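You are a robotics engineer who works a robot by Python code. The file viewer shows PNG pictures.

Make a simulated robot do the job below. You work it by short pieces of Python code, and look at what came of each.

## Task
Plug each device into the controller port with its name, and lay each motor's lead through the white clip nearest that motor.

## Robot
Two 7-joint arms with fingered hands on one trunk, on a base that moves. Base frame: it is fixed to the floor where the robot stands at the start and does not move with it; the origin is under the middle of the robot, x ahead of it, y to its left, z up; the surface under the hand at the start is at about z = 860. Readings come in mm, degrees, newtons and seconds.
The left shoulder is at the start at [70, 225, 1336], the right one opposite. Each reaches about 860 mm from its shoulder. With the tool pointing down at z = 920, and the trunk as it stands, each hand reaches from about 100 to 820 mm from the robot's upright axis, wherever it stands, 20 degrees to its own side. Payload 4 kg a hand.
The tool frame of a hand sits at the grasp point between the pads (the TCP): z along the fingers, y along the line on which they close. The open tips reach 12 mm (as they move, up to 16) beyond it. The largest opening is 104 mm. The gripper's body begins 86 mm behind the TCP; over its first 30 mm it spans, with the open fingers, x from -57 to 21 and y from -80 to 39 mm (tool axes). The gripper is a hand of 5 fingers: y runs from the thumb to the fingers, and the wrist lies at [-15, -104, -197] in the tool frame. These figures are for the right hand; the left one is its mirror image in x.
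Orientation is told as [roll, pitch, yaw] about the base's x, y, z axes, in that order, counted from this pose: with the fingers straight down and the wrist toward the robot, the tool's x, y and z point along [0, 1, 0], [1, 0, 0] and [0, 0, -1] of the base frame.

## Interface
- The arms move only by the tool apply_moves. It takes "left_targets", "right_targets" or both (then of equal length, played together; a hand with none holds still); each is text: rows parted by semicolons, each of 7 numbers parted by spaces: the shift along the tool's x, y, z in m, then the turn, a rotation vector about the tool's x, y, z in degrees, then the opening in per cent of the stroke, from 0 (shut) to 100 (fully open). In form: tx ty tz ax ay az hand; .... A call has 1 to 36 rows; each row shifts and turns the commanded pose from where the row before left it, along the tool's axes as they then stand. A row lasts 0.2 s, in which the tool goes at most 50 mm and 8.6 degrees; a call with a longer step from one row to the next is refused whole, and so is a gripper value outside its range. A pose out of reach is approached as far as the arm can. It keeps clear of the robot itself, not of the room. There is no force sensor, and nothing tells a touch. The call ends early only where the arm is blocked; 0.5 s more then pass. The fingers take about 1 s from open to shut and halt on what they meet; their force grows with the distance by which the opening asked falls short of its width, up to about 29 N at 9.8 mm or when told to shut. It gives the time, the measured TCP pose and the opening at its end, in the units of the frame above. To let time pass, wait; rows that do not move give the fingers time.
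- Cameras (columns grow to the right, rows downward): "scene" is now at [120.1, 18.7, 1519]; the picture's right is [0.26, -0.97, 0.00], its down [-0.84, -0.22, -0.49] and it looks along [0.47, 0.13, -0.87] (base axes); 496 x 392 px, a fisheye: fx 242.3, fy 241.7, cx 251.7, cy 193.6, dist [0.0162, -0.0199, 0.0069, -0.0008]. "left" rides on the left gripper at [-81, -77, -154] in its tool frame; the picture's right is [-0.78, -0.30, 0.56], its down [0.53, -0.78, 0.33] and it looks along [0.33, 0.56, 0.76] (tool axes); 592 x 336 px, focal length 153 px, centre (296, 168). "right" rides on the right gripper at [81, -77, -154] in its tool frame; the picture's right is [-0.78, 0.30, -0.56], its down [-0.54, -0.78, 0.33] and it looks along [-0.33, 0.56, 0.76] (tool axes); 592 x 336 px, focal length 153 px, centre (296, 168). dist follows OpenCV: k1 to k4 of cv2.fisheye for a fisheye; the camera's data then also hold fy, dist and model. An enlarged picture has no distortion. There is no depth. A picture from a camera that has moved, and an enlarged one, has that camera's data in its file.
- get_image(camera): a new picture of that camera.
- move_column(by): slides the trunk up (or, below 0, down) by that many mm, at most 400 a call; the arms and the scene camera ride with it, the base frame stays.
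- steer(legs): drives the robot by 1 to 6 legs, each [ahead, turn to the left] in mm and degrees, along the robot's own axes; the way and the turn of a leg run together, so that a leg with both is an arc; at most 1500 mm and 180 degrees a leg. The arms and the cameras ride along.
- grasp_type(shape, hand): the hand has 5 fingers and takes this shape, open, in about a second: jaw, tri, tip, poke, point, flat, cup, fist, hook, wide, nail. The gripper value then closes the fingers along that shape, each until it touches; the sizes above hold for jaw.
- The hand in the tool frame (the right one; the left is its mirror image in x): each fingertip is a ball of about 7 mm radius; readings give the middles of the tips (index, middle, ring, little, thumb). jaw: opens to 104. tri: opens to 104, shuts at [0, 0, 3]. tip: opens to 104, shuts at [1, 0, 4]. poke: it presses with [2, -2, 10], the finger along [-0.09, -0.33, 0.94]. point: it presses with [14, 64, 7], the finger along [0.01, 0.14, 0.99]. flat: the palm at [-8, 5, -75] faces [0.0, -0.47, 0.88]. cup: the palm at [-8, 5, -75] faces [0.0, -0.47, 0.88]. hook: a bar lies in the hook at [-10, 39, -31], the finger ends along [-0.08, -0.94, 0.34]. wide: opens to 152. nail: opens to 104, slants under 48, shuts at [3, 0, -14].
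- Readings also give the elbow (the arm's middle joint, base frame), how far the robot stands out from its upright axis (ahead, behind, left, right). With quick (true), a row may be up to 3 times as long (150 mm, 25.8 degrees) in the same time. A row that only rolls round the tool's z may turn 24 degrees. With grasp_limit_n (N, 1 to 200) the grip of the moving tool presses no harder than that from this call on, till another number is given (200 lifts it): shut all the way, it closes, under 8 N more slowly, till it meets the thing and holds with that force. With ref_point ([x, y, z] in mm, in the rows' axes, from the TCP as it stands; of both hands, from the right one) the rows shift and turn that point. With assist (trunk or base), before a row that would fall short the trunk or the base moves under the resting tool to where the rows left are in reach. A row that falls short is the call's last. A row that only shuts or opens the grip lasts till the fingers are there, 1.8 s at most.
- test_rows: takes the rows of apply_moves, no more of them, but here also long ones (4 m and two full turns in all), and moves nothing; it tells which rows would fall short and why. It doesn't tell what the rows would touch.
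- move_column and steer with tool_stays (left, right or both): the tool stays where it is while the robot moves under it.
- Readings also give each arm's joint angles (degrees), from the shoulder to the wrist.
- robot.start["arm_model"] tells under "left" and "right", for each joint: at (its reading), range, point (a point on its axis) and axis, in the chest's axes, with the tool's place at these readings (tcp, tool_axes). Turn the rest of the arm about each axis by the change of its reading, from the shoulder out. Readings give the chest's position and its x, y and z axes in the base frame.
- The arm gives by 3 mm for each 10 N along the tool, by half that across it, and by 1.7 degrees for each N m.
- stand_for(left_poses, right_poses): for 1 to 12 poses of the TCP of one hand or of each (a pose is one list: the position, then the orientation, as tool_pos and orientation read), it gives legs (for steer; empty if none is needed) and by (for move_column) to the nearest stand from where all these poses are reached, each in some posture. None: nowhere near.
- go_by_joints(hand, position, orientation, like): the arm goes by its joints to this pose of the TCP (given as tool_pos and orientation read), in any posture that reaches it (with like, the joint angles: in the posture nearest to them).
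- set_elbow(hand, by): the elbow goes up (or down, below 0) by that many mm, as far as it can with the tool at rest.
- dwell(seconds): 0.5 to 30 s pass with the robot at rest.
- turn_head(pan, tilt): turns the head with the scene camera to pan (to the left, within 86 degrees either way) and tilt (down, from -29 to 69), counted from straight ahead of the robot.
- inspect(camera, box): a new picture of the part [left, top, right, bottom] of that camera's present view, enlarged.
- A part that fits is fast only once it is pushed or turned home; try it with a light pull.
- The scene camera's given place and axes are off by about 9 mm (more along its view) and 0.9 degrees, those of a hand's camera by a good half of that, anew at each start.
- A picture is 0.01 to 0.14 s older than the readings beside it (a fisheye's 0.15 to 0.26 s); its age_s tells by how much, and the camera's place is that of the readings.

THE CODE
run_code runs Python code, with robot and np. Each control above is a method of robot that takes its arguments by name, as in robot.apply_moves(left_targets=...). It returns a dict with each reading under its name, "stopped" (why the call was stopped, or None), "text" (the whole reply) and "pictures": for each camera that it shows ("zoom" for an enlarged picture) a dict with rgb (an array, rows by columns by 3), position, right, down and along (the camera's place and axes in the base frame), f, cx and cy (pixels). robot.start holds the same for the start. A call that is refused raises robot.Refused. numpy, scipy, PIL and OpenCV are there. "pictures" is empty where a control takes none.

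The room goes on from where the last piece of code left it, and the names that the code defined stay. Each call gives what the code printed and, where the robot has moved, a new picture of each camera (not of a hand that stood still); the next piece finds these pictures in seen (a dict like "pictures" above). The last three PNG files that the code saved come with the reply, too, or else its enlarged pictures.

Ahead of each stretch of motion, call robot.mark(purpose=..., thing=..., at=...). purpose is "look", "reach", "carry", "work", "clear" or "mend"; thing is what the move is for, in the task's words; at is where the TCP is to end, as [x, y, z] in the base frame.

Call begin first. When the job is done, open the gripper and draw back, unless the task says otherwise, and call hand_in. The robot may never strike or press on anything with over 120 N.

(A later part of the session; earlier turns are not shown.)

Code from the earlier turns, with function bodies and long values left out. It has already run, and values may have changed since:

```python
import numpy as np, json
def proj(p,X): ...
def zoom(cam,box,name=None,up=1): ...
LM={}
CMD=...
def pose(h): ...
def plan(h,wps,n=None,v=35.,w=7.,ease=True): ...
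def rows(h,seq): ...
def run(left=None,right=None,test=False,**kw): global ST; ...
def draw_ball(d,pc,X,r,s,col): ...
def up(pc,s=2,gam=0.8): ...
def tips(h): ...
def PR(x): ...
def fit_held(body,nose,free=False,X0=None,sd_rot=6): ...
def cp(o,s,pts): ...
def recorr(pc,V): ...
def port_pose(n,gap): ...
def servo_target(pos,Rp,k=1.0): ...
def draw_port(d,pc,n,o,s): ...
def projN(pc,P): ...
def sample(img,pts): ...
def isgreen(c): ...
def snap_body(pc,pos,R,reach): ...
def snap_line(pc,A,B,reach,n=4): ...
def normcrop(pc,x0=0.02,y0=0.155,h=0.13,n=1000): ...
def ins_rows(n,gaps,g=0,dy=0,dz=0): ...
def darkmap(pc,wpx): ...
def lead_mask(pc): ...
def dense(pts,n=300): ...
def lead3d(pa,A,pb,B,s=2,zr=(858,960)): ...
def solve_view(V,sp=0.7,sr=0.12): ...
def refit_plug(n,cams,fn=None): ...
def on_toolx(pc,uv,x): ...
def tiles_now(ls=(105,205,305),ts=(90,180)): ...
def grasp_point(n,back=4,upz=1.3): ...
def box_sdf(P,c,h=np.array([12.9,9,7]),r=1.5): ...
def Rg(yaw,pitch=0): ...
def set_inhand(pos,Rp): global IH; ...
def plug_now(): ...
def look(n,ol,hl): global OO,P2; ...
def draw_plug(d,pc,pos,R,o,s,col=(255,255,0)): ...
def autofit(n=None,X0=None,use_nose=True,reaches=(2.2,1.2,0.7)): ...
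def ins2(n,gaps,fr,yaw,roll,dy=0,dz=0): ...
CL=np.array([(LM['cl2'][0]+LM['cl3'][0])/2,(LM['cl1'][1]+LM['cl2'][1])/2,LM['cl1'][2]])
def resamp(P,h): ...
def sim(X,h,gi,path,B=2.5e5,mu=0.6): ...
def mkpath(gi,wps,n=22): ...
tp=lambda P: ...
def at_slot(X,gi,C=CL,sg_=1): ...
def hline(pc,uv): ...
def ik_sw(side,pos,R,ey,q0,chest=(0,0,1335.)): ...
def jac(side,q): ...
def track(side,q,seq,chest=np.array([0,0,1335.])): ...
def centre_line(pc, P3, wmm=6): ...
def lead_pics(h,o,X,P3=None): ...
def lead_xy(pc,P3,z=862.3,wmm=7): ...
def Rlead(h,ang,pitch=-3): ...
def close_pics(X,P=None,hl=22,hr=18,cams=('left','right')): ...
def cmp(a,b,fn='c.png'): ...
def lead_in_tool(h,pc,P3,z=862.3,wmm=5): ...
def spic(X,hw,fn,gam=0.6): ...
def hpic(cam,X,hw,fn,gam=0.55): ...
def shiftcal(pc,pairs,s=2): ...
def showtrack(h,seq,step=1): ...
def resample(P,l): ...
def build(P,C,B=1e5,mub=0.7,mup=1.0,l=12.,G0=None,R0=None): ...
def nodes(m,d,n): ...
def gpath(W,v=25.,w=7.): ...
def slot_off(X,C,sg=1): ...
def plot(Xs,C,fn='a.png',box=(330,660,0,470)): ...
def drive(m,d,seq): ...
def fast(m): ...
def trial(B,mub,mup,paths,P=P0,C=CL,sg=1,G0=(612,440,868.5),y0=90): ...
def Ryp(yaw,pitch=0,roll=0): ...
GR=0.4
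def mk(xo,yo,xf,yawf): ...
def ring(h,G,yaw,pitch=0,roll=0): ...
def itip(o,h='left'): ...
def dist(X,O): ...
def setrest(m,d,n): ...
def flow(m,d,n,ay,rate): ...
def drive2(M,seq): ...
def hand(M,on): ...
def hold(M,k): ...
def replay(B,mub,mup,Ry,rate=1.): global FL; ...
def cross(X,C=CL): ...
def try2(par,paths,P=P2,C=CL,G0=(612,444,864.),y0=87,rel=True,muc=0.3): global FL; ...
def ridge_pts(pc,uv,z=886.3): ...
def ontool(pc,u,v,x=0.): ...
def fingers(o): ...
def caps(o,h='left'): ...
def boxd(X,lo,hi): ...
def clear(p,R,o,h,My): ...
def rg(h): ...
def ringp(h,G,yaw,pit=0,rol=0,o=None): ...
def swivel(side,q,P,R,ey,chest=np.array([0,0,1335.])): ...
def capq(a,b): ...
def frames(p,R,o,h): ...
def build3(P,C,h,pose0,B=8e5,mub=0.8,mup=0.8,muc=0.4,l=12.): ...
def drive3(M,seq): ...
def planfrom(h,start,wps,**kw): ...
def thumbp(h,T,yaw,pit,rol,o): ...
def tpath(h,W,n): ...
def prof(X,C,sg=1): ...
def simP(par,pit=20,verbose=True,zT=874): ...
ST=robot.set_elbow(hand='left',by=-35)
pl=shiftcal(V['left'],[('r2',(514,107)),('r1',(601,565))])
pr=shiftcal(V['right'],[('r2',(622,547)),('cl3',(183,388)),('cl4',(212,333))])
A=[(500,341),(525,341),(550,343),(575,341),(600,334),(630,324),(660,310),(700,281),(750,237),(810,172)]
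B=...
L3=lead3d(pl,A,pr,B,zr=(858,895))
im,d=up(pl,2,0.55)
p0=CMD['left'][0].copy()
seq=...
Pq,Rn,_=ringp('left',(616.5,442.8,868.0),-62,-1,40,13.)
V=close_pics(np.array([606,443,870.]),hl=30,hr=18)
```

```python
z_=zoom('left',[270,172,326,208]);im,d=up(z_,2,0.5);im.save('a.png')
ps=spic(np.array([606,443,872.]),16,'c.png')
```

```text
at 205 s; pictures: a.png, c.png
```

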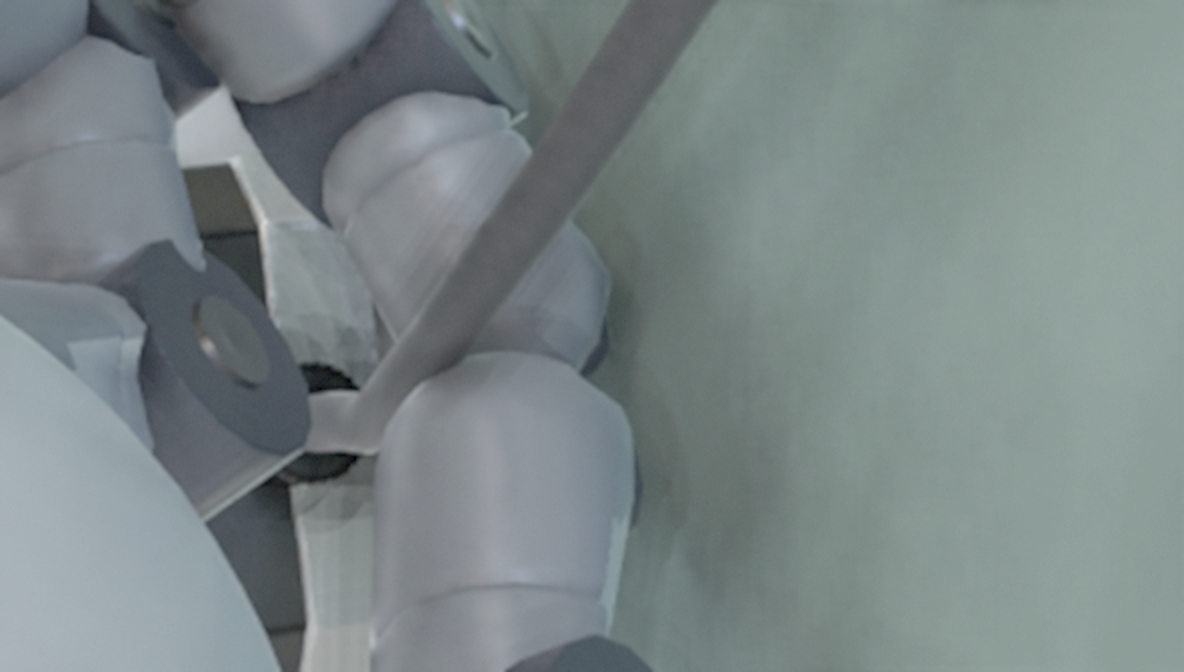

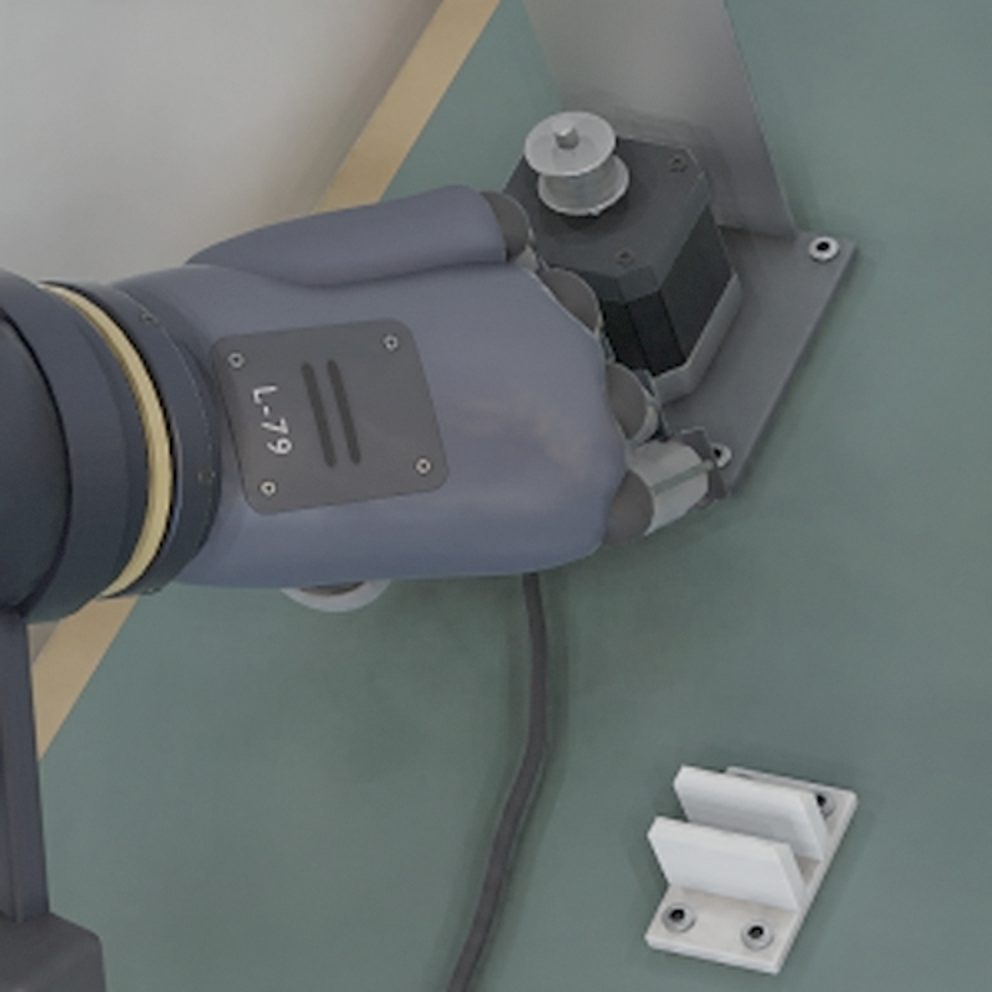

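```python
p0=CMD['left'][0].copy()
robot.mark(purpose="carry",thing="RAIL motor's lead",at=[float(x) for x in p0+[0,0,5]])
run(left=[(p0+[0.5,0,2.5],Rn,GR),(p0+[0.5,0,5],Rn,GR),(p0+[0.5,0,5],Rn,GR)],grasp_limit_n=2)
print(np.round(tips('left'),1)[[0,4]])
z_=zoom('left',[270,172,326,208]);im,d=up(z_,2,0.5);im.save('a.png')
```

```text
t 206.3 stopped None chest [0.9, 0.4, 1336.5]
left pos [615.2 447.3 864.1] ori [39.8, -0.7, -62.1] open 0.1 err [-1.1 -0.  -1.8] [ 0.17  0.32 -0.1 ] q [17.7, 39.3, -12.2, 62.9, 82.4, -38.2, -107.1] tips [-4.9, 4.4, -13.1] [-2.0, -4.7, -16.4]
[[606.5 437.8 871.1]
 [602.3 445.9 875.4]]
at 206 s; pictures: scene, left, a.png
```

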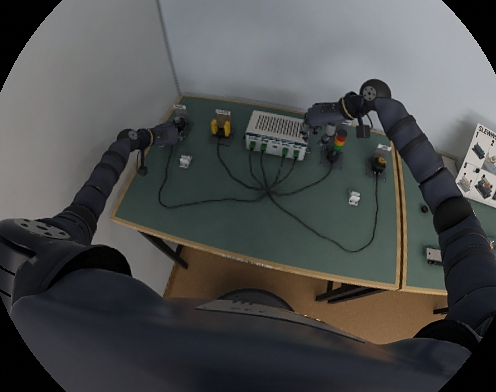

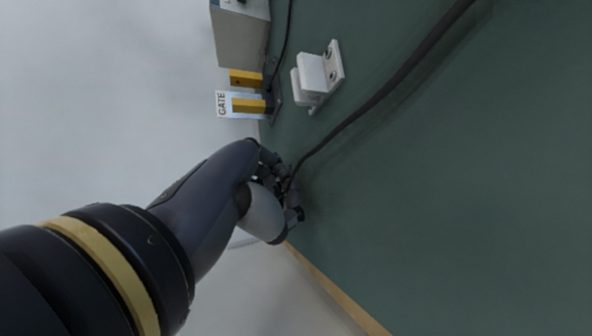

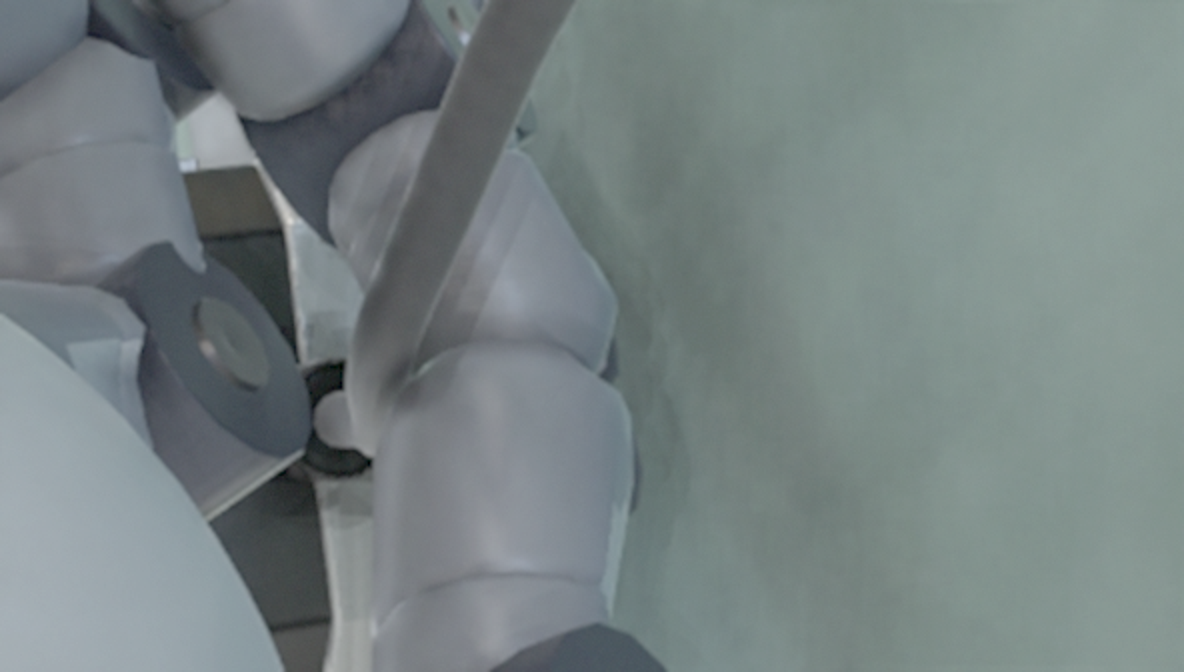

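```python
wps=[ringp('left',(575,436,886),-60,8,30),ringp('left',(520,402,902),-55,14,18),ringp('left',(498,341,900),-50,20,10)]
seqL=plan('left',wps,v=18,w=6)
o_=showtrack('left',seqL,3)
print(np.round([clear(a-[0,0,2.3],b,c,'left',442) for a,b,c in seqL]).min(0))
r_=robot.test_rows(left_targets=rows('left',seqL));print(r_['text'][:60])
if 'every row is in reach' in r_['text'] and max(x[1][1] for x in o_)<465:
    robot.mark(purpose="carry",thing="RAIL motor's lead to the left white clip",at=[float(x) for x in seqL[-1][0]])
    run(left=seqL[:3],grasp_limit_n=2)
    e=np.array(pose('left')[0])-CMD['left'][0]
    if abs(e[0])<2.8:
        run(left=seqL[3:],grasp_limit_n=2)
    print(ST['left_elbow'])
    V=close_pics(np.array([520,350,885.]),hl=50,hr=36)
```

```text
0 [609. 447. 868.] [  18.   41.  -14.   66.   79.  -39. -100.] el [ 165.  438. 1101.] wr [ 465.  484. 1035.]
3 [580. 442. 878.] [ 18.  46. -19.  74.  66. -48. -78.] el [ 162.  456. 1117.] wr [ 469.  467. 1070.]
6 [540. 423. 889.] [ 15.  49. -19.  84.  60. -56. -61.] el [ 147.  468. 1125.] wr [ 455.  442. 1096.]
9 [513. 393. 892.] [ 16.  48. -21.  89.  55. -65. -48.] el [ 150.  465. 1123.] wr [ 455.  408. 1107.]
12 [501. 358. 890.] [ 18.  45. -24.  92.  50. -72. -38.] el [ 162.  452. 1113.] wr [ 461.  369. 1110.]
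13 [499. 348. 889.] [ 19.  44. -25.  92.  49. -73. -36.] el [ 166.  447. 1110.] wr [ 464.  359. 1110.]
[24. 18.  8.]
every row is in reach
left fingertips at the last pose, as n
at 206 s; pictures: scene
```

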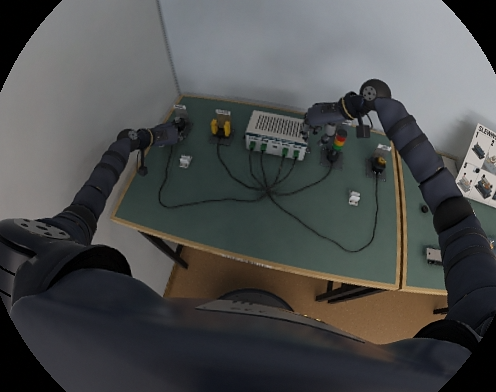

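```python
wps=[ringp('left',(575,436,886),-55,6,32),ringp('left',(520,402,902),-44,13,22),ringp('left',(498,341,900),-40,19,12)]
seqL=plan('left',wps,v=18,w=6)
o_=showtrack('left',seqL,3)
r_=robot.test_rows(left_targets=rows('left',seqL));print(r_['text'][:22])
if 'every row is in reach' in r_['text'] and max(x[1][1] for x in o_)<468:
    robot.mark(purpose="carry",thing="RAIL motor's lead to the left white clip",at=[float(x) for x in seqL[-1][0]])
    run(left=seqL[:3],grasp_limit_n=2)
    e=np.array(pose('left')[0])-CMD['left'][0]
    if abs(e[0])<2.8:
        run(left=seqL[3:],grasp_limit_n=2)
    print(ST['left_elbow'])
    V=close_pics(np.array([520,350,885.]),hl=50,hr=36)
```

```text
0 [609. 447. 869.] [ 17.  41. -14.  66.  78. -38. -99.] el [ 162.  438. 1100.] wr [ 462.  482. 1034.]
3 [578. 442. 879.] [ 15.  45. -16.  77.  60. -44. -70.] el [ 149.  454. 1110.] wr [ 457.  458. 1066.]
6 [538. 423. 890.] [ 11.  46. -15.  88.  49. -54. -49.] el [ 133.  460. 1112.] wr [ 441.  426. 1092.]
9 [512. 393. 892.] [ 12.  45. -16.  93.  43. -65. -36.] el [ 137.  453. 1105.] wr [ 442.  392. 1104.]
12 [500. 358. 890.] [ 14.  41. -19.  95.  41. -73. -29.] el [ 151.  438. 1096.] wr [ 451.  359. 1109.]
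13 [498. 348. 889.] [ 15.  40. -20.  95.  41. -75. -28.] el [ 156.  433. 1093.] wr [ 455.  351. 1109.]
every row is in reach

t 207.4 stopped None chest [0.6, 0.4, 1336.6]
left pos [589.9 444.6 871.9] ori [33.5, 4.5, -56.3] open 0.1 err [ 0.2  0.4 -3.6] [-0.02  0.1   0.09] q [15.6, 43.9, -16.2, 73.1, 65.8, -40.7, -79.5] tips [-4.9, 4.4, -13.1] [-2.0, -4.7, -16.4]
t 210.0 stopped None chest [1.0, 0.1, 1336.6]
left pos [498.5 347.9 887.1] ori [12.0, 19.2, -40.1] open 0.1 err [ 0.1 -0.5 -2.4] [ 0.13  0.15 -0.1 ] q [15.3, 40.8, -20.5, 94.4, 40.8, -74.2, -27.1] tips [-4.9, 4.4, -13.1] [-2.0, -4.7, -16.4]
[154.0, 434.1, 1096.0]
at 210 s; pictures: scene, left, a.png, b.png
```

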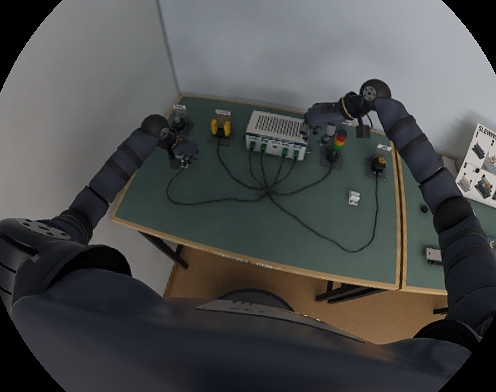

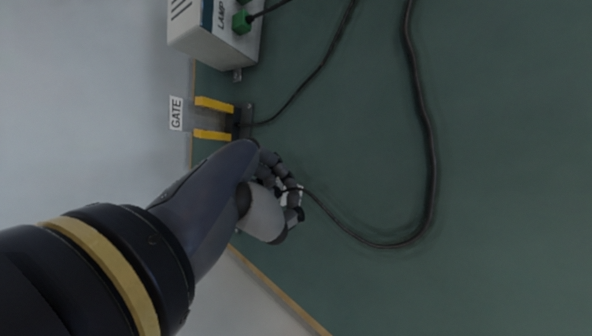

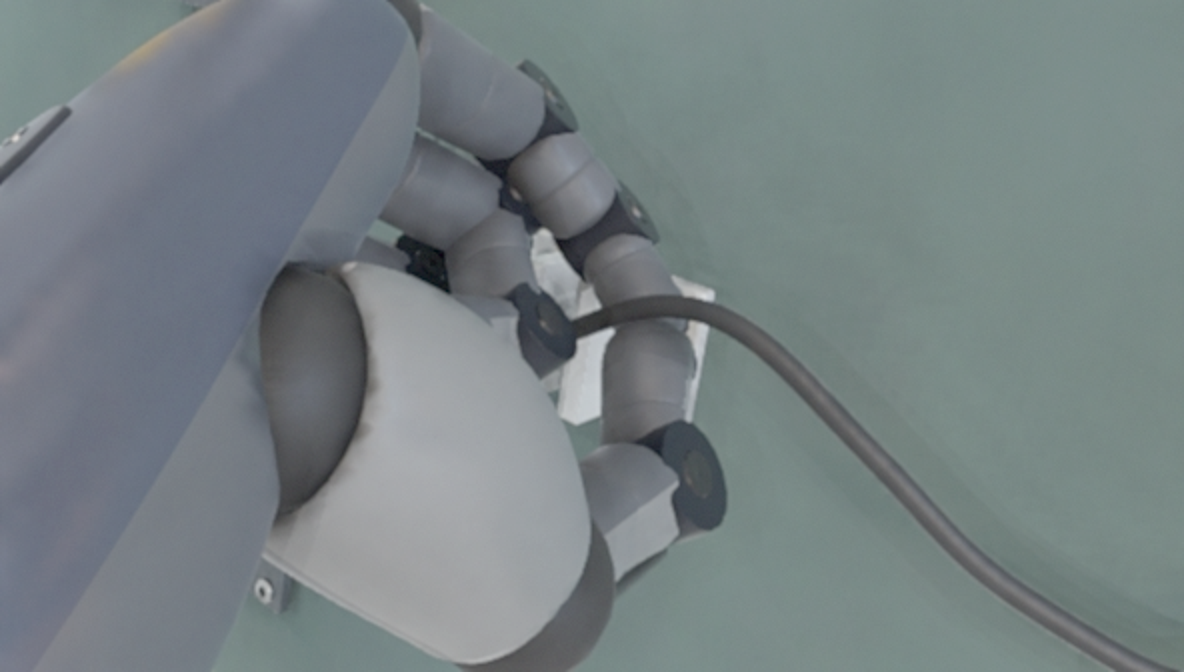

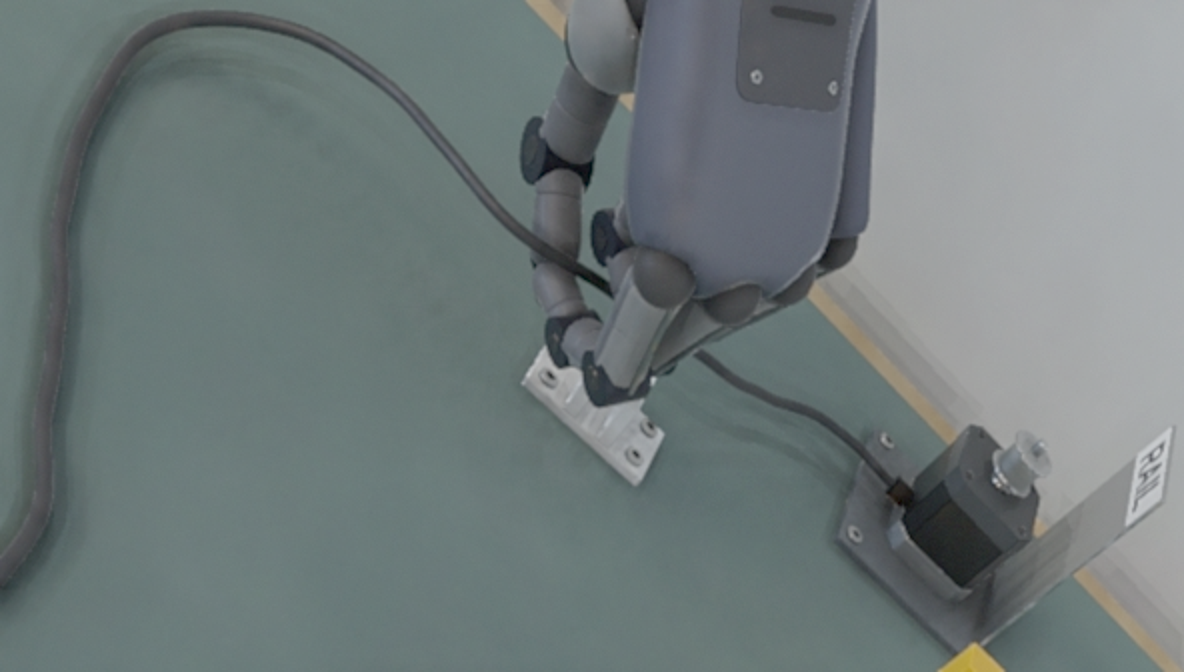

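```python
def clipclear(p,R,o,h,C):
    dm=1e9
    for a,b,r in caps(o,h)[:15]:
        X=p+(R@(a+(b-a)*np.linspace(0,1,7)[:,None]).T).T
        dm=min(dm,(np.minimum(boxd(X,(C[0]-9.5,C[1]-15,860),(C[0]+9.5,C[1]+15,884)),boxd(X,(C[0]-24,C[1]-15,860),(C[0]+24,C[1]+15,866.2)))-r).min())
    return dm
def chk(seq,h='left',C=CL,My=442):
    print('bench',np.round([clear(a-[0,0,2.3],b,c,h,My)[2] for a,b,c in seq],1).tolist());print('clip',np.round([clipclear(a-[0,0,2.3],b,c,h,C) for a,b,c in seq],1).tolist())
p,Rr,_=CMD['left'];T=p-[0,0,2.3]+Rr@caps(GR)[3][0];print(T)
s1=tpath('left',[[*T,-40,19,12,GR],[501,333,887,-39,17,10,GR]],3)
s2=tpath('left',[[501,333,887,-39,17,10,GR],[503,331,880,-38,11,8,22],[503,331,877,-36,6,6,44]],5)
chk(s1+s2)
robot.mark(purpose="carry",thing="RAIL motor's lead onto the left white clip",at=[float(x) for x in s2[-1][0]])
run(left=[(a,b,GR) for a,b,c in s1]+s2,grasp_limit_n=10);print(np.round(tips('left'),1)[[0,4]])
V=close_pics(np.array([515,345,882.]),hl=40,hr=28)
```

```text
[492.84918157 345.21420435 902.81341273]
bench [25.1, 20.0, 14.8, 9.9, 6.2, 4.1, 2.9, 2.8]
clip [13.7, 13.1, 14.1, 12.4, 12.1, 10.8, 9.8, 9.3]
t 212.1 stopped None chest [0.9, 0.3, 1336.6]
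left pos [526.6 315.8 859.8] ori [6.0, 6.3, -36.1] open 44.0 err [-0.5 -0.4 -1.6] [ 0.18  0.24 -0.1 ] q [13.1, 35.5, -16.4, 87.8, 46.1, -61.5, -28.5] tips [-0.8, 30.5, -13.7] [-1.1, -31.1, -13.8]
[[551.  295.3 869.9]
 [501.3 331.1 876.7]]
at 212 s; pictures: scene, left, a.png, b.png
```

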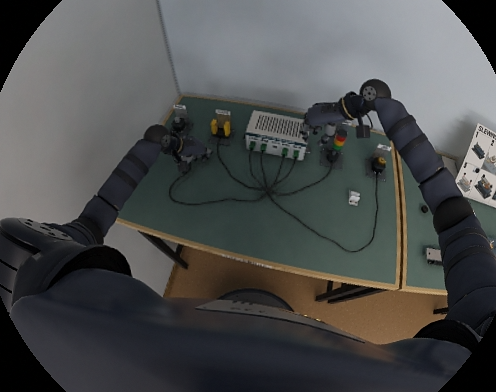

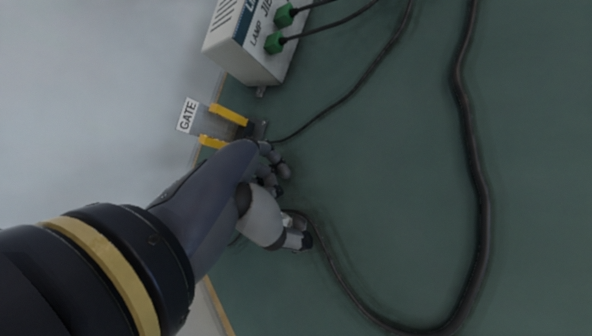

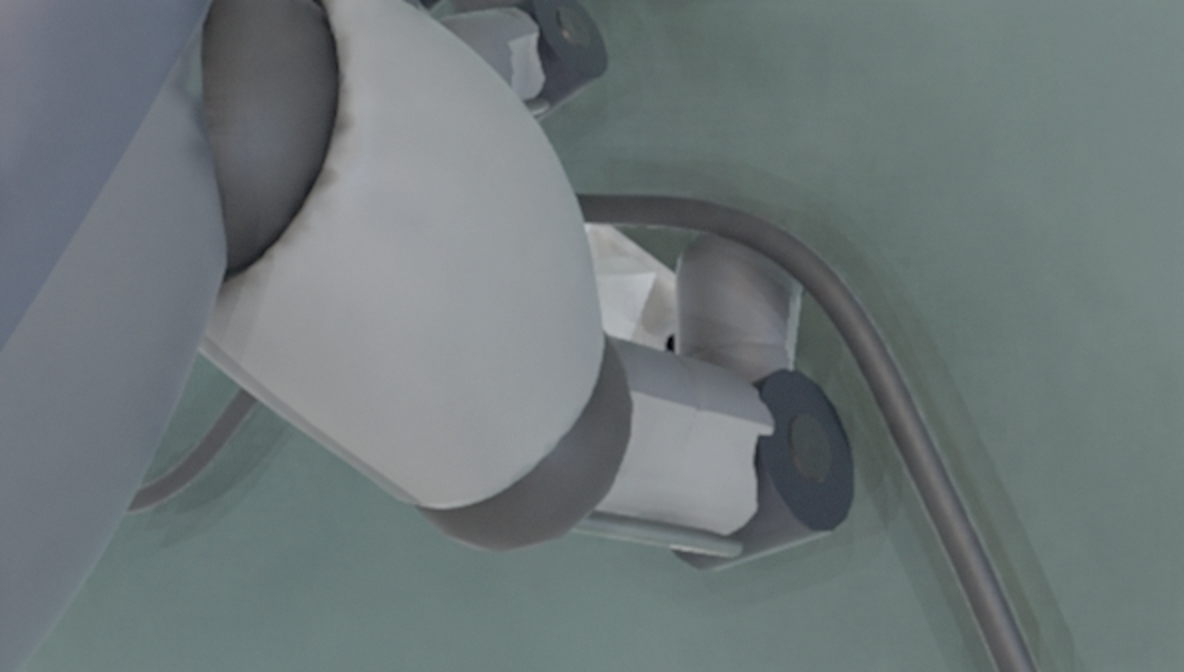

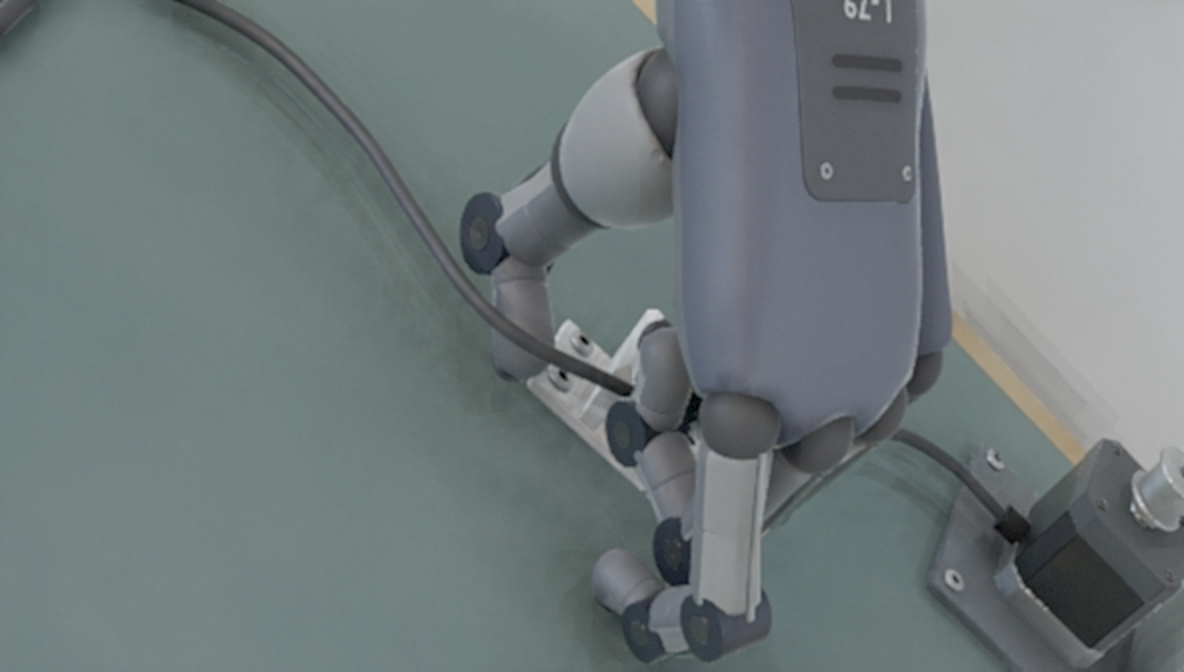

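```python
pr=shiftcal(V['right'],[('r1',(995,459)),('r2',(953,579)),('cl1',(581,342)),('cl2',(560,377))])
pl=V['left']
print(proj(pl,LM['cl2'])*2,proj(pl,LM['cl1'])*2,proj(pl,tips('left')[4])*2, proj(pr,tips('left')[4])*2)
pl=shiftcal(pl,[('cl2',(672,343))]) if np.linalg.norm(proj(pl,LM['cl2'])*2-[672,343])<25 else pl
A=[(585,208),(640,208),(690,213),(740,226),(780,245),(820,281),(860,338),(900,413),(950,518),(1010,650)]
B=[(630,391),(590,374),(550,356),(515,334),(485,310),(455,275),(425,230),(395,182),(365,138),(330,98),(290,58),(250,28),(200,3)]
print(lead3d(pl,A,pr,B).round(1))
ps=spic(np.array([525,350,880.]),22,'c.png')
```

```text
shift [[-3.3, 0.1], [-3.7, -0.3], [-4.6, -0.2], [-4.4, -0.4]]
[671.06074873 345.84168936] [623.77211025 463.9638105 ] [745.20370252 293.73077653] [516.38380544 339.12608214]
shift [[0.5, -1.4]]
[[523.3 331.4 885.    0.1]
 [515.5 327.2 884.5   0.4]
 [508.5 324.1 884.    0.2]
 [501.5 322.1 883.5   0.4]
 [495.6 321.2 883.5   0.1]
 [489.3 322.3 883.    0.3]
 [482.8 325.6 881.8   0.2]
 [475.6 330.3 880.8   0.1]
 [466.8 337.  879.5   0.2]
 [456.8 345.4 877.2   0.3]]
at 212 s; pictures: c.png
```

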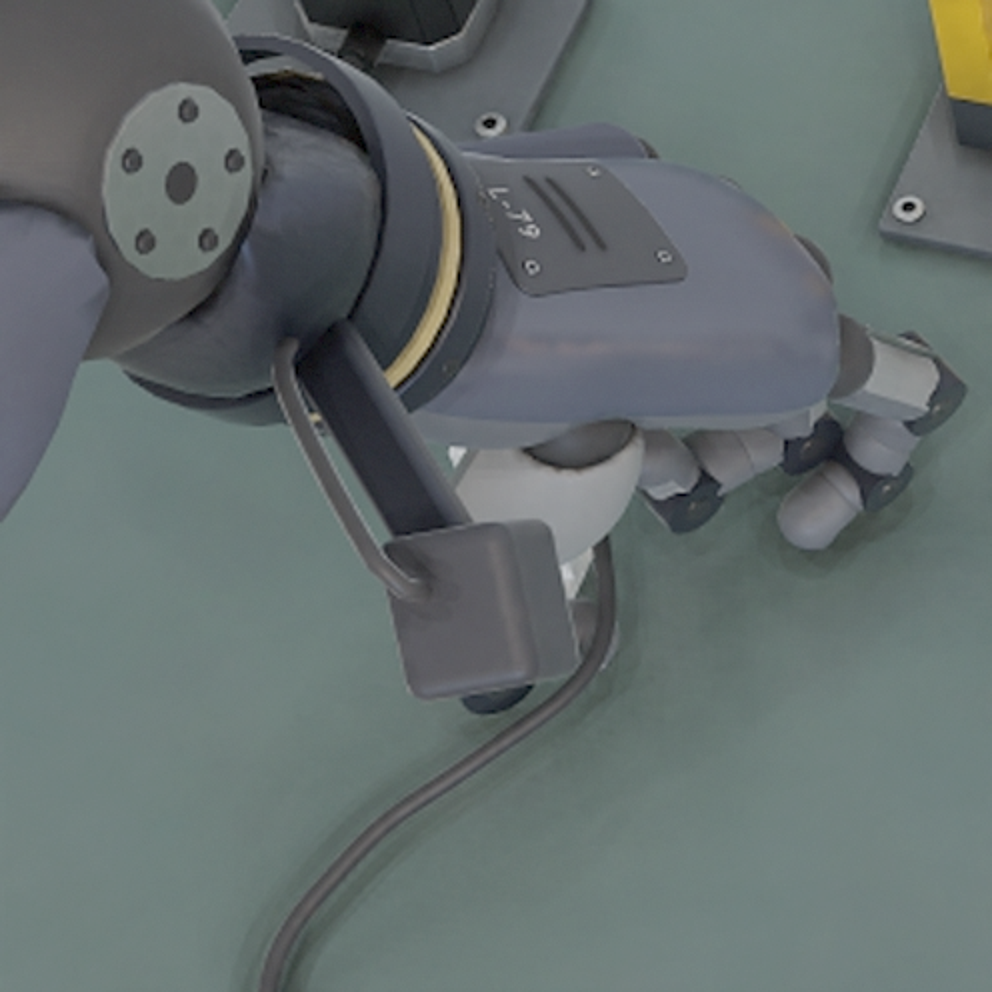

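```python
s1=tpath('left',[[503,331,877,-36,6,6,44],[501,334,881,-35,6,5,44],[494.5,343,881,-33,5,3,44]],4)
s2=tpath('left',[[494.5,343,881,-33,5,3,44],[494.5,343,875,-31,2,2,51],[494.5,343,871,-28,0,0,58],[494.5,343,870.5,-24,0,0,65],[494.5,343,870.5,-20,0,0,72]],8)
chk(s1+s2)
robot.mark(purpose="carry",thing="RAIL motor's lead onto the left white clip",at=[float(x) for x in s2[-1][0]])
run(left=s1+s2,grasp_limit_n=10);print(np.round(tips('left'),1)[[0,4]])
V=close_pics(np.array([515,345,880.]),hl=40,hr=28)
```

```text
bench [5.5, 6.8, 7.1, 7.8, 6.1, 4.8, 3.9, 3.4, 3.2, 3.1, 3.2, 3.2]
clip [10.9, 11.4, 11.1, 7.0, 6.0, 6.5, 7.0, 7.9, 7.9, 7.9, 7.9, 7.9]
t 214.9 stopped None chest [0.8, 0.3, 1336.6]
left pos [535.4 327.8 872.8] ori [-0.3, 0.2, -20.2] open 73.7 err [-0.9 -0.  -3.3] [-0.21  0.29 -0.2 ] q [9.2, 33.9, -8.9, 89.6, 44.2, -58.1, -15.3] tips [0.1, 44.3, 3.6] [0.1, -45.9, 2.8]
[[577.  312.6 869. ]
 [492.3 343.7 870.2]]
at 215 s; pictures: scene, left, a.png, b.png
```

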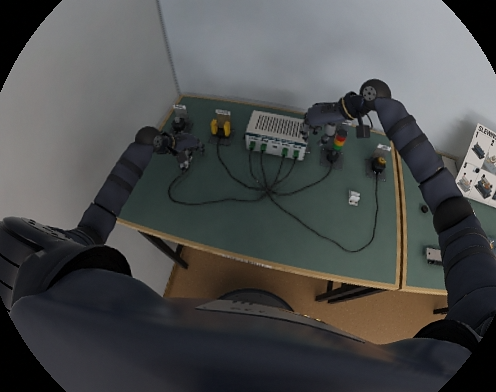

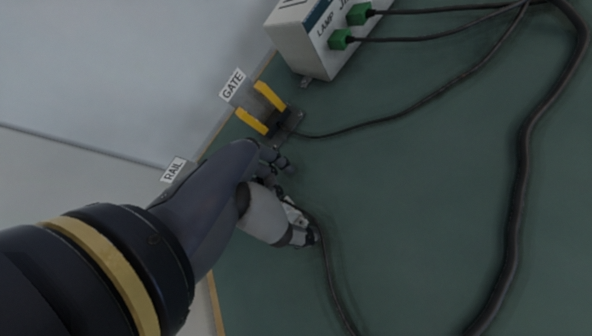

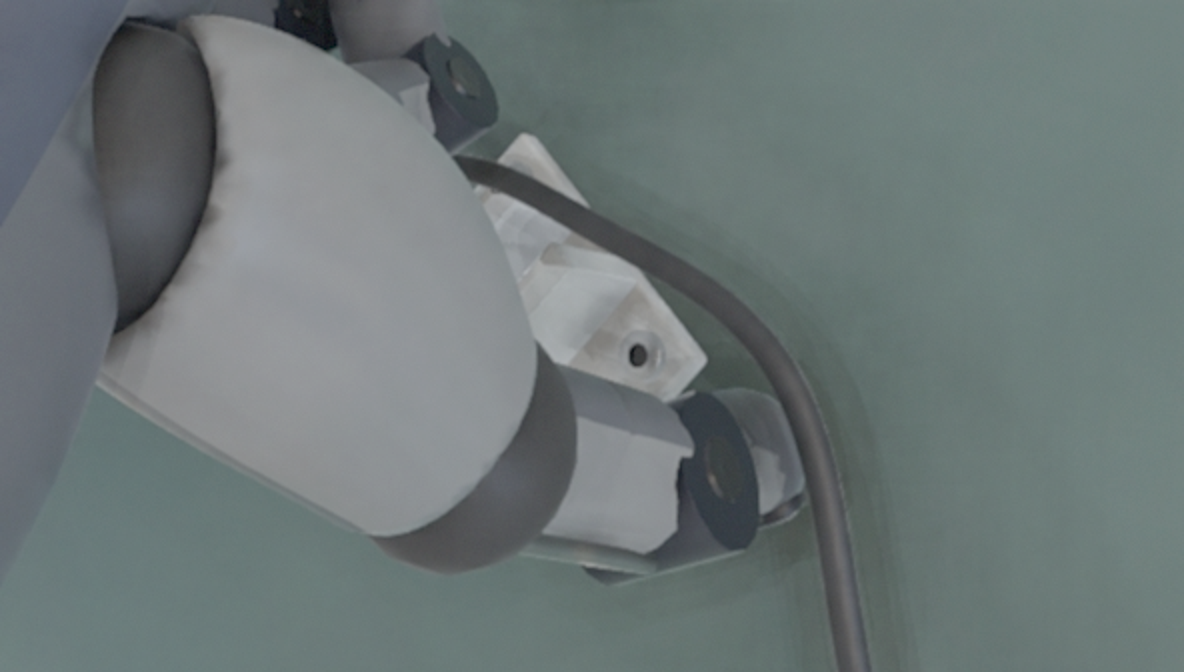

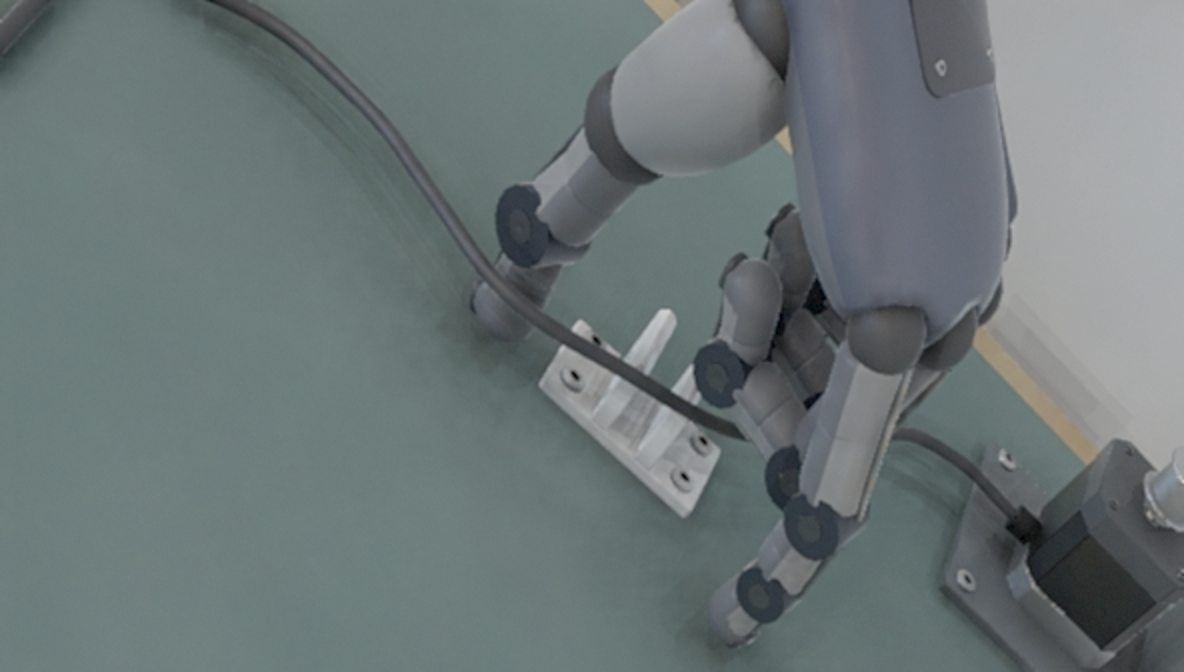

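```python
pr=shiftcal(V['right'],[('r1',(1007,459)),('r2',(966,580)),('cl3',(683,478)),('cl2',(573,377)),('cl4',(701,444))])
pl=shiftcal(V['left'],[('cl2',(638,355))])
A=[(465,168),(500,178),(540,197),(580,220),(620,241),(660,263),(700,288),(740,320),(775,360),(805,415),(825,480),(840,570),(852,660)]
B=[(745,433),(720,427),(690,412),(660,393),(625,371),(590,351),(550,327),(515,300),(485,270),(455,228),(425,182),(395,140),(360,100)]
print(lead3d(pl,A,pr,B).round(1))
V2=close_pics(np.array([533,345,882.]),hl=18,hr=10)
```

```text
shift [[-3.4, 0.0], [-3.4, 0.1], [-3.4, -0.0], [-4.1, -0.5], [-3.7, 1.0]]
shift [[0.6, -2.2]]
[[545.5 344.6 885.    0.2]
 [539.1 340.8 885.8   0.3]
 [531.7 337.5 886.2   0.1]
 [524.6 334.9 886.2   0.3]
 [518.  332.3 886.2   0.4]
 [511.8 330.  886.    0.2]
 [505.7 328.  885.8   0.2]
 [499.2 326.7 885.5   0.3]
 [493.1 326.7 884.8   0.3]
 [486.6 328.3 884.    0.2]
 [480.5 331.6 883.    0.1]
 [473.3 337.1 881.8   0.3]
 [466.8 343.1 879.8   0.3]]
at 215 s; pictures: a.png, b.png
```

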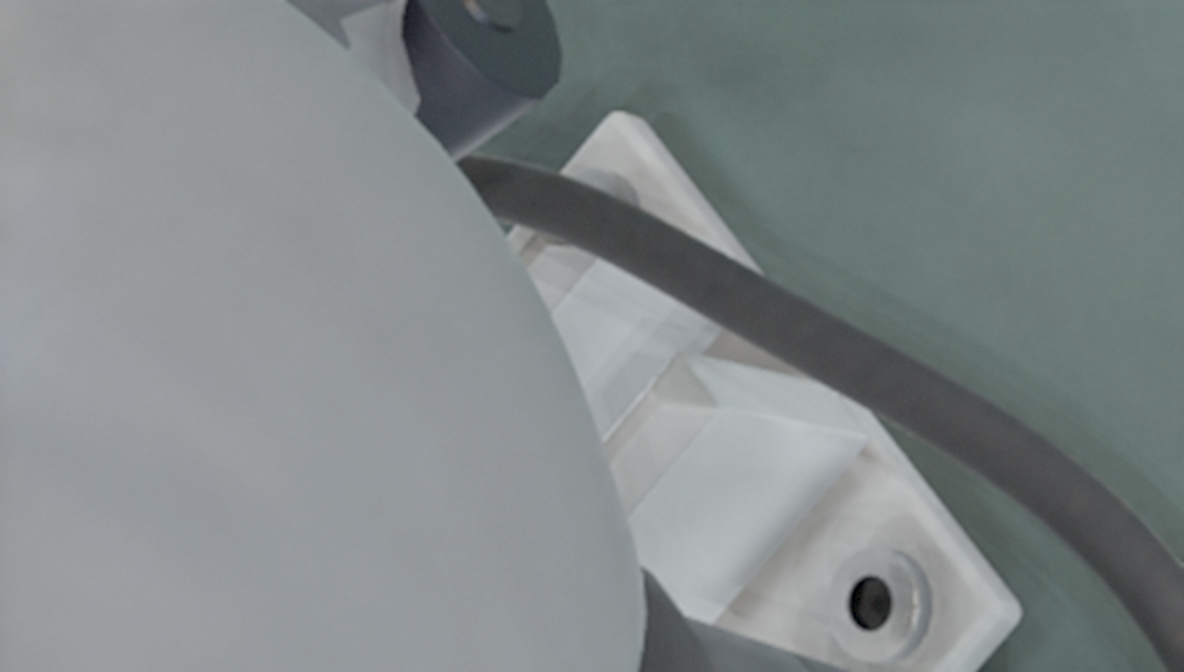

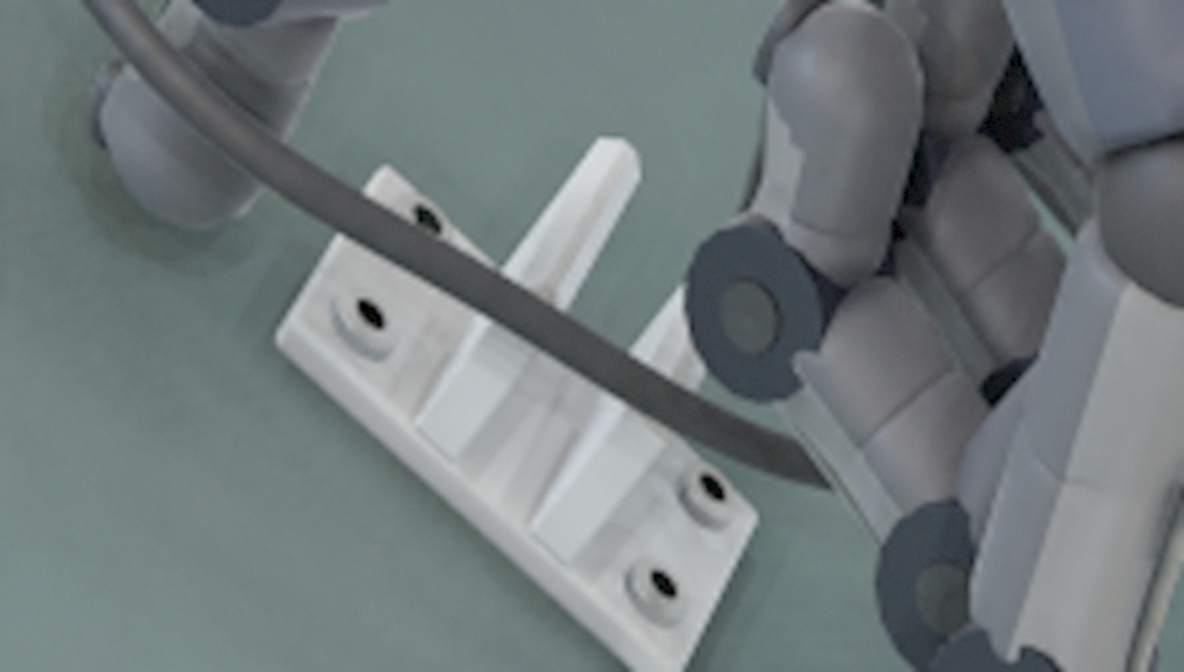

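```python
def pegp(c,zT,yaw,o=72.): return (np.array([c[0],c[1],zT+3.3+2.6]),Ryp(yaw),o)
s1=tpath('left',[[494.5,343,870.5,-20,0,0,72],[492,345,874,15,0,0,72]],5)
c0=s1[-1][0][:2];print(c0)
s2=[pegp(c0+(np.array([533.3,357.5])-c0)*k,z,y) for k,z,y in ((0.3,875,21),(0.6,876.5,27),(0.85,877.5,33),(1,878,39),(1,878,44))]
chk(s1+s2)
robot.mark(purpose="work",thing="RAIL motor's lead, turned into the left white clip",at=[float(x) for x in s2[-1][0]])
run(left=s1+s2,grasp_limit_n=10);print(np.round(tips('left'),1)[[0,4]])
V=close_pics(np.array([533,357,880.]),hl=42,hr=22)
```

```text
[534.92574372 356.50191836]
bench [3.9, 4.6, 5.3, 6.0, 6.7, 8.0, 9.5, 10.5, 11.0, 11.0]
clip [8.6, 9.3, 10.0, 10.7, 11.5, 11.2, 11.5, 12.1, 12.9, 13.8]
t 217.3 stopped None chest [0.8, 0.6, 1336.6]
left pos [533.7 358.  883.4] ori [0.0, 0.1, 43.9] open 74.4 err [ 0.4  0.5 -0.5] [-0.07  0.07 -0.1 ] q [9.5, 12.6, 0.3, 95.2, -12.8, -77.8, 44.2] tips [0.1, 44.3, 3.6] [0.1, -45.9, 2.8]
[[565.5 388.8 879.7]
 [500.6 326.2 880.7]]
at 217 s; pictures: scene, left, a.png, b.png
```

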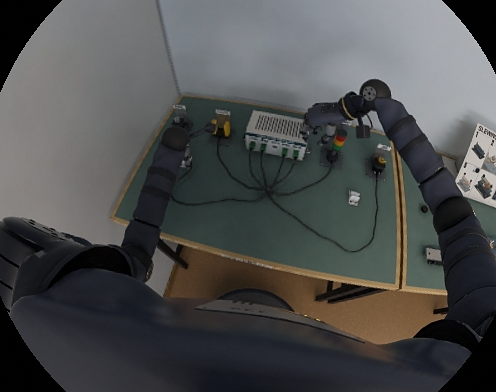

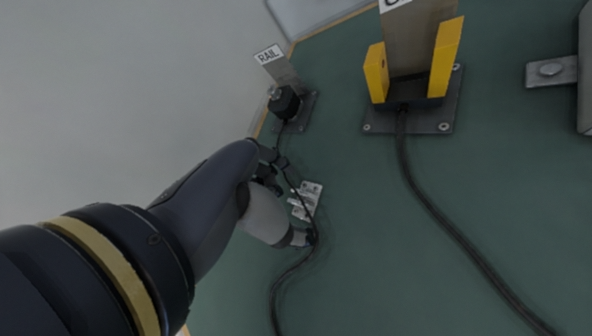

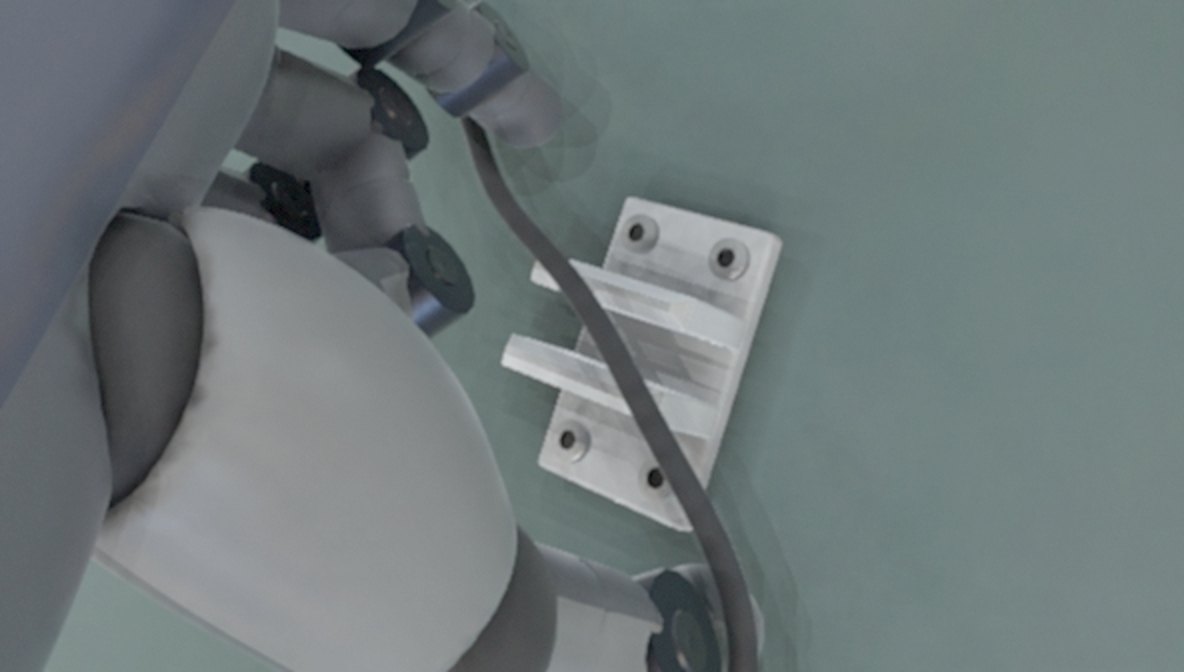

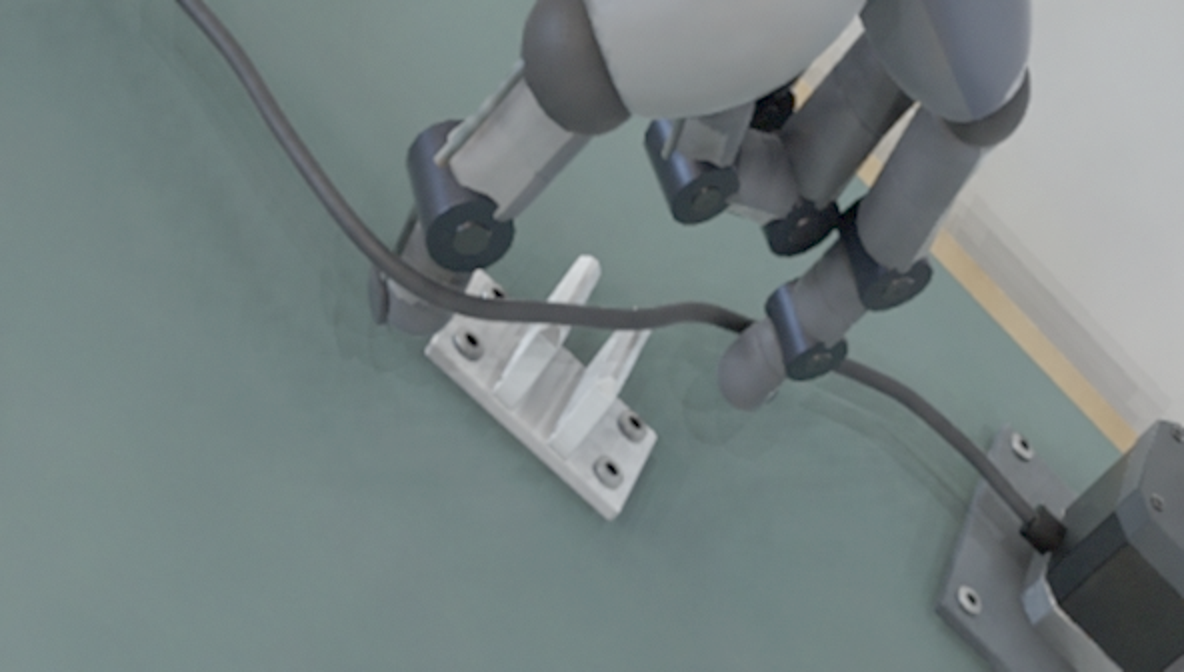

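```python
pr=shiftcal(V['right'],[('r1',(1021,446)),('r2',(969,600)),('cl3',(609,470)),('cl2',(470,344)),('cl4',(633,426))])
pl=shiftcal(V['left'],[('cl2',(655,479)),('cl1',(567,440)),('cl4',(636,232)),('cl3',(726,258))])
A=[(473,125),(485,165),(503,200),(535,240),(565,275),(595,317),(620,360),(645,410),(675,465),(705,520),(728,580),(740,630),(743,665)]
B=[(752,327),(725,317),(700,312),(670,315),(640,319),(600,318),(560,314),(520,311),(480,307),(445,298),(410,280),(375,250),(340,212),(300,155)]
print(lead3d(pl,A,pr,B).round(1))
```

```text
shift [[-4.5, -0.4], [-4.3, -0.4], [-4.2, -0.6], [-4.5, -0.0], [-4.0, 0.3]]
shift [[-0.1, -1.8], [0.4, -2.0], [0.6, -2.6], [0.7, -2.4]]
[[559.2 391.3 886.    0.3]
 [553.  384.9 886.8   0.1]
 [548.1 377.8 887.8   0.1]
 [543.4 367.7 889.2   0.1]
 [539.8 359.3 890.2   0.1]
 [535.4 350.7 891.8   0.2]
 [530.9 344.5 891.5   0.3]
 [525.8 338.  891.8   0.1]
 [520.7 331.  892.    0.2]
 [515.9 324.4 892.2   0.2]
 [510.3 319.6 891.    0.2]
 [505.4 316.5 890.2   0.2]
 [501.8 315.1 889.8   0.3]]
at 217 s; pictures: none, as the robot has not moved
```

```python
c0=CMD['left'][0][:2].copy()
s2=[pegp(c0+(np.array([531.3,357.5])-c0)*k,z,y) for k,z,y in ((0.15,877.8,49),(0.35,877.5,55),(0.55,877.2,61),(0.75,877,67),(0.92,877,72),(1,877,75))]
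robot.mark(purpose="work",thing="RAIL motor's lead, turned into the left white clip",at=[float(x) for x in s2[-1][0]])
run(left=s2,grasp_limit_n=10);print(np.round(tips('left'),1)[[0,4]])
V=close_pics(np.array([533,357,880.]),hl=42,hr=16)
```

```text
t 218.9 stopped None chest [0.1, -0.3, 1335.8]
left pos [531.8 357.6 880.8] ori [0.0, 0.1, 74.7] open 71.8 err [ 0.5  0.1 -2.1] [-0.1   0.03 -0.3 ] q [16.9, 11.4, -6.3, 86.7, -23.5, -94.2, 75.0] tips [-1.6, 37.8, 5.3] [0.2, -37.0, 2.9]
[[543.3 393.6 875.4]
 [521.8 322.  878. ]]
at 219 s; pictures: scene, left, a.png, b.png
```

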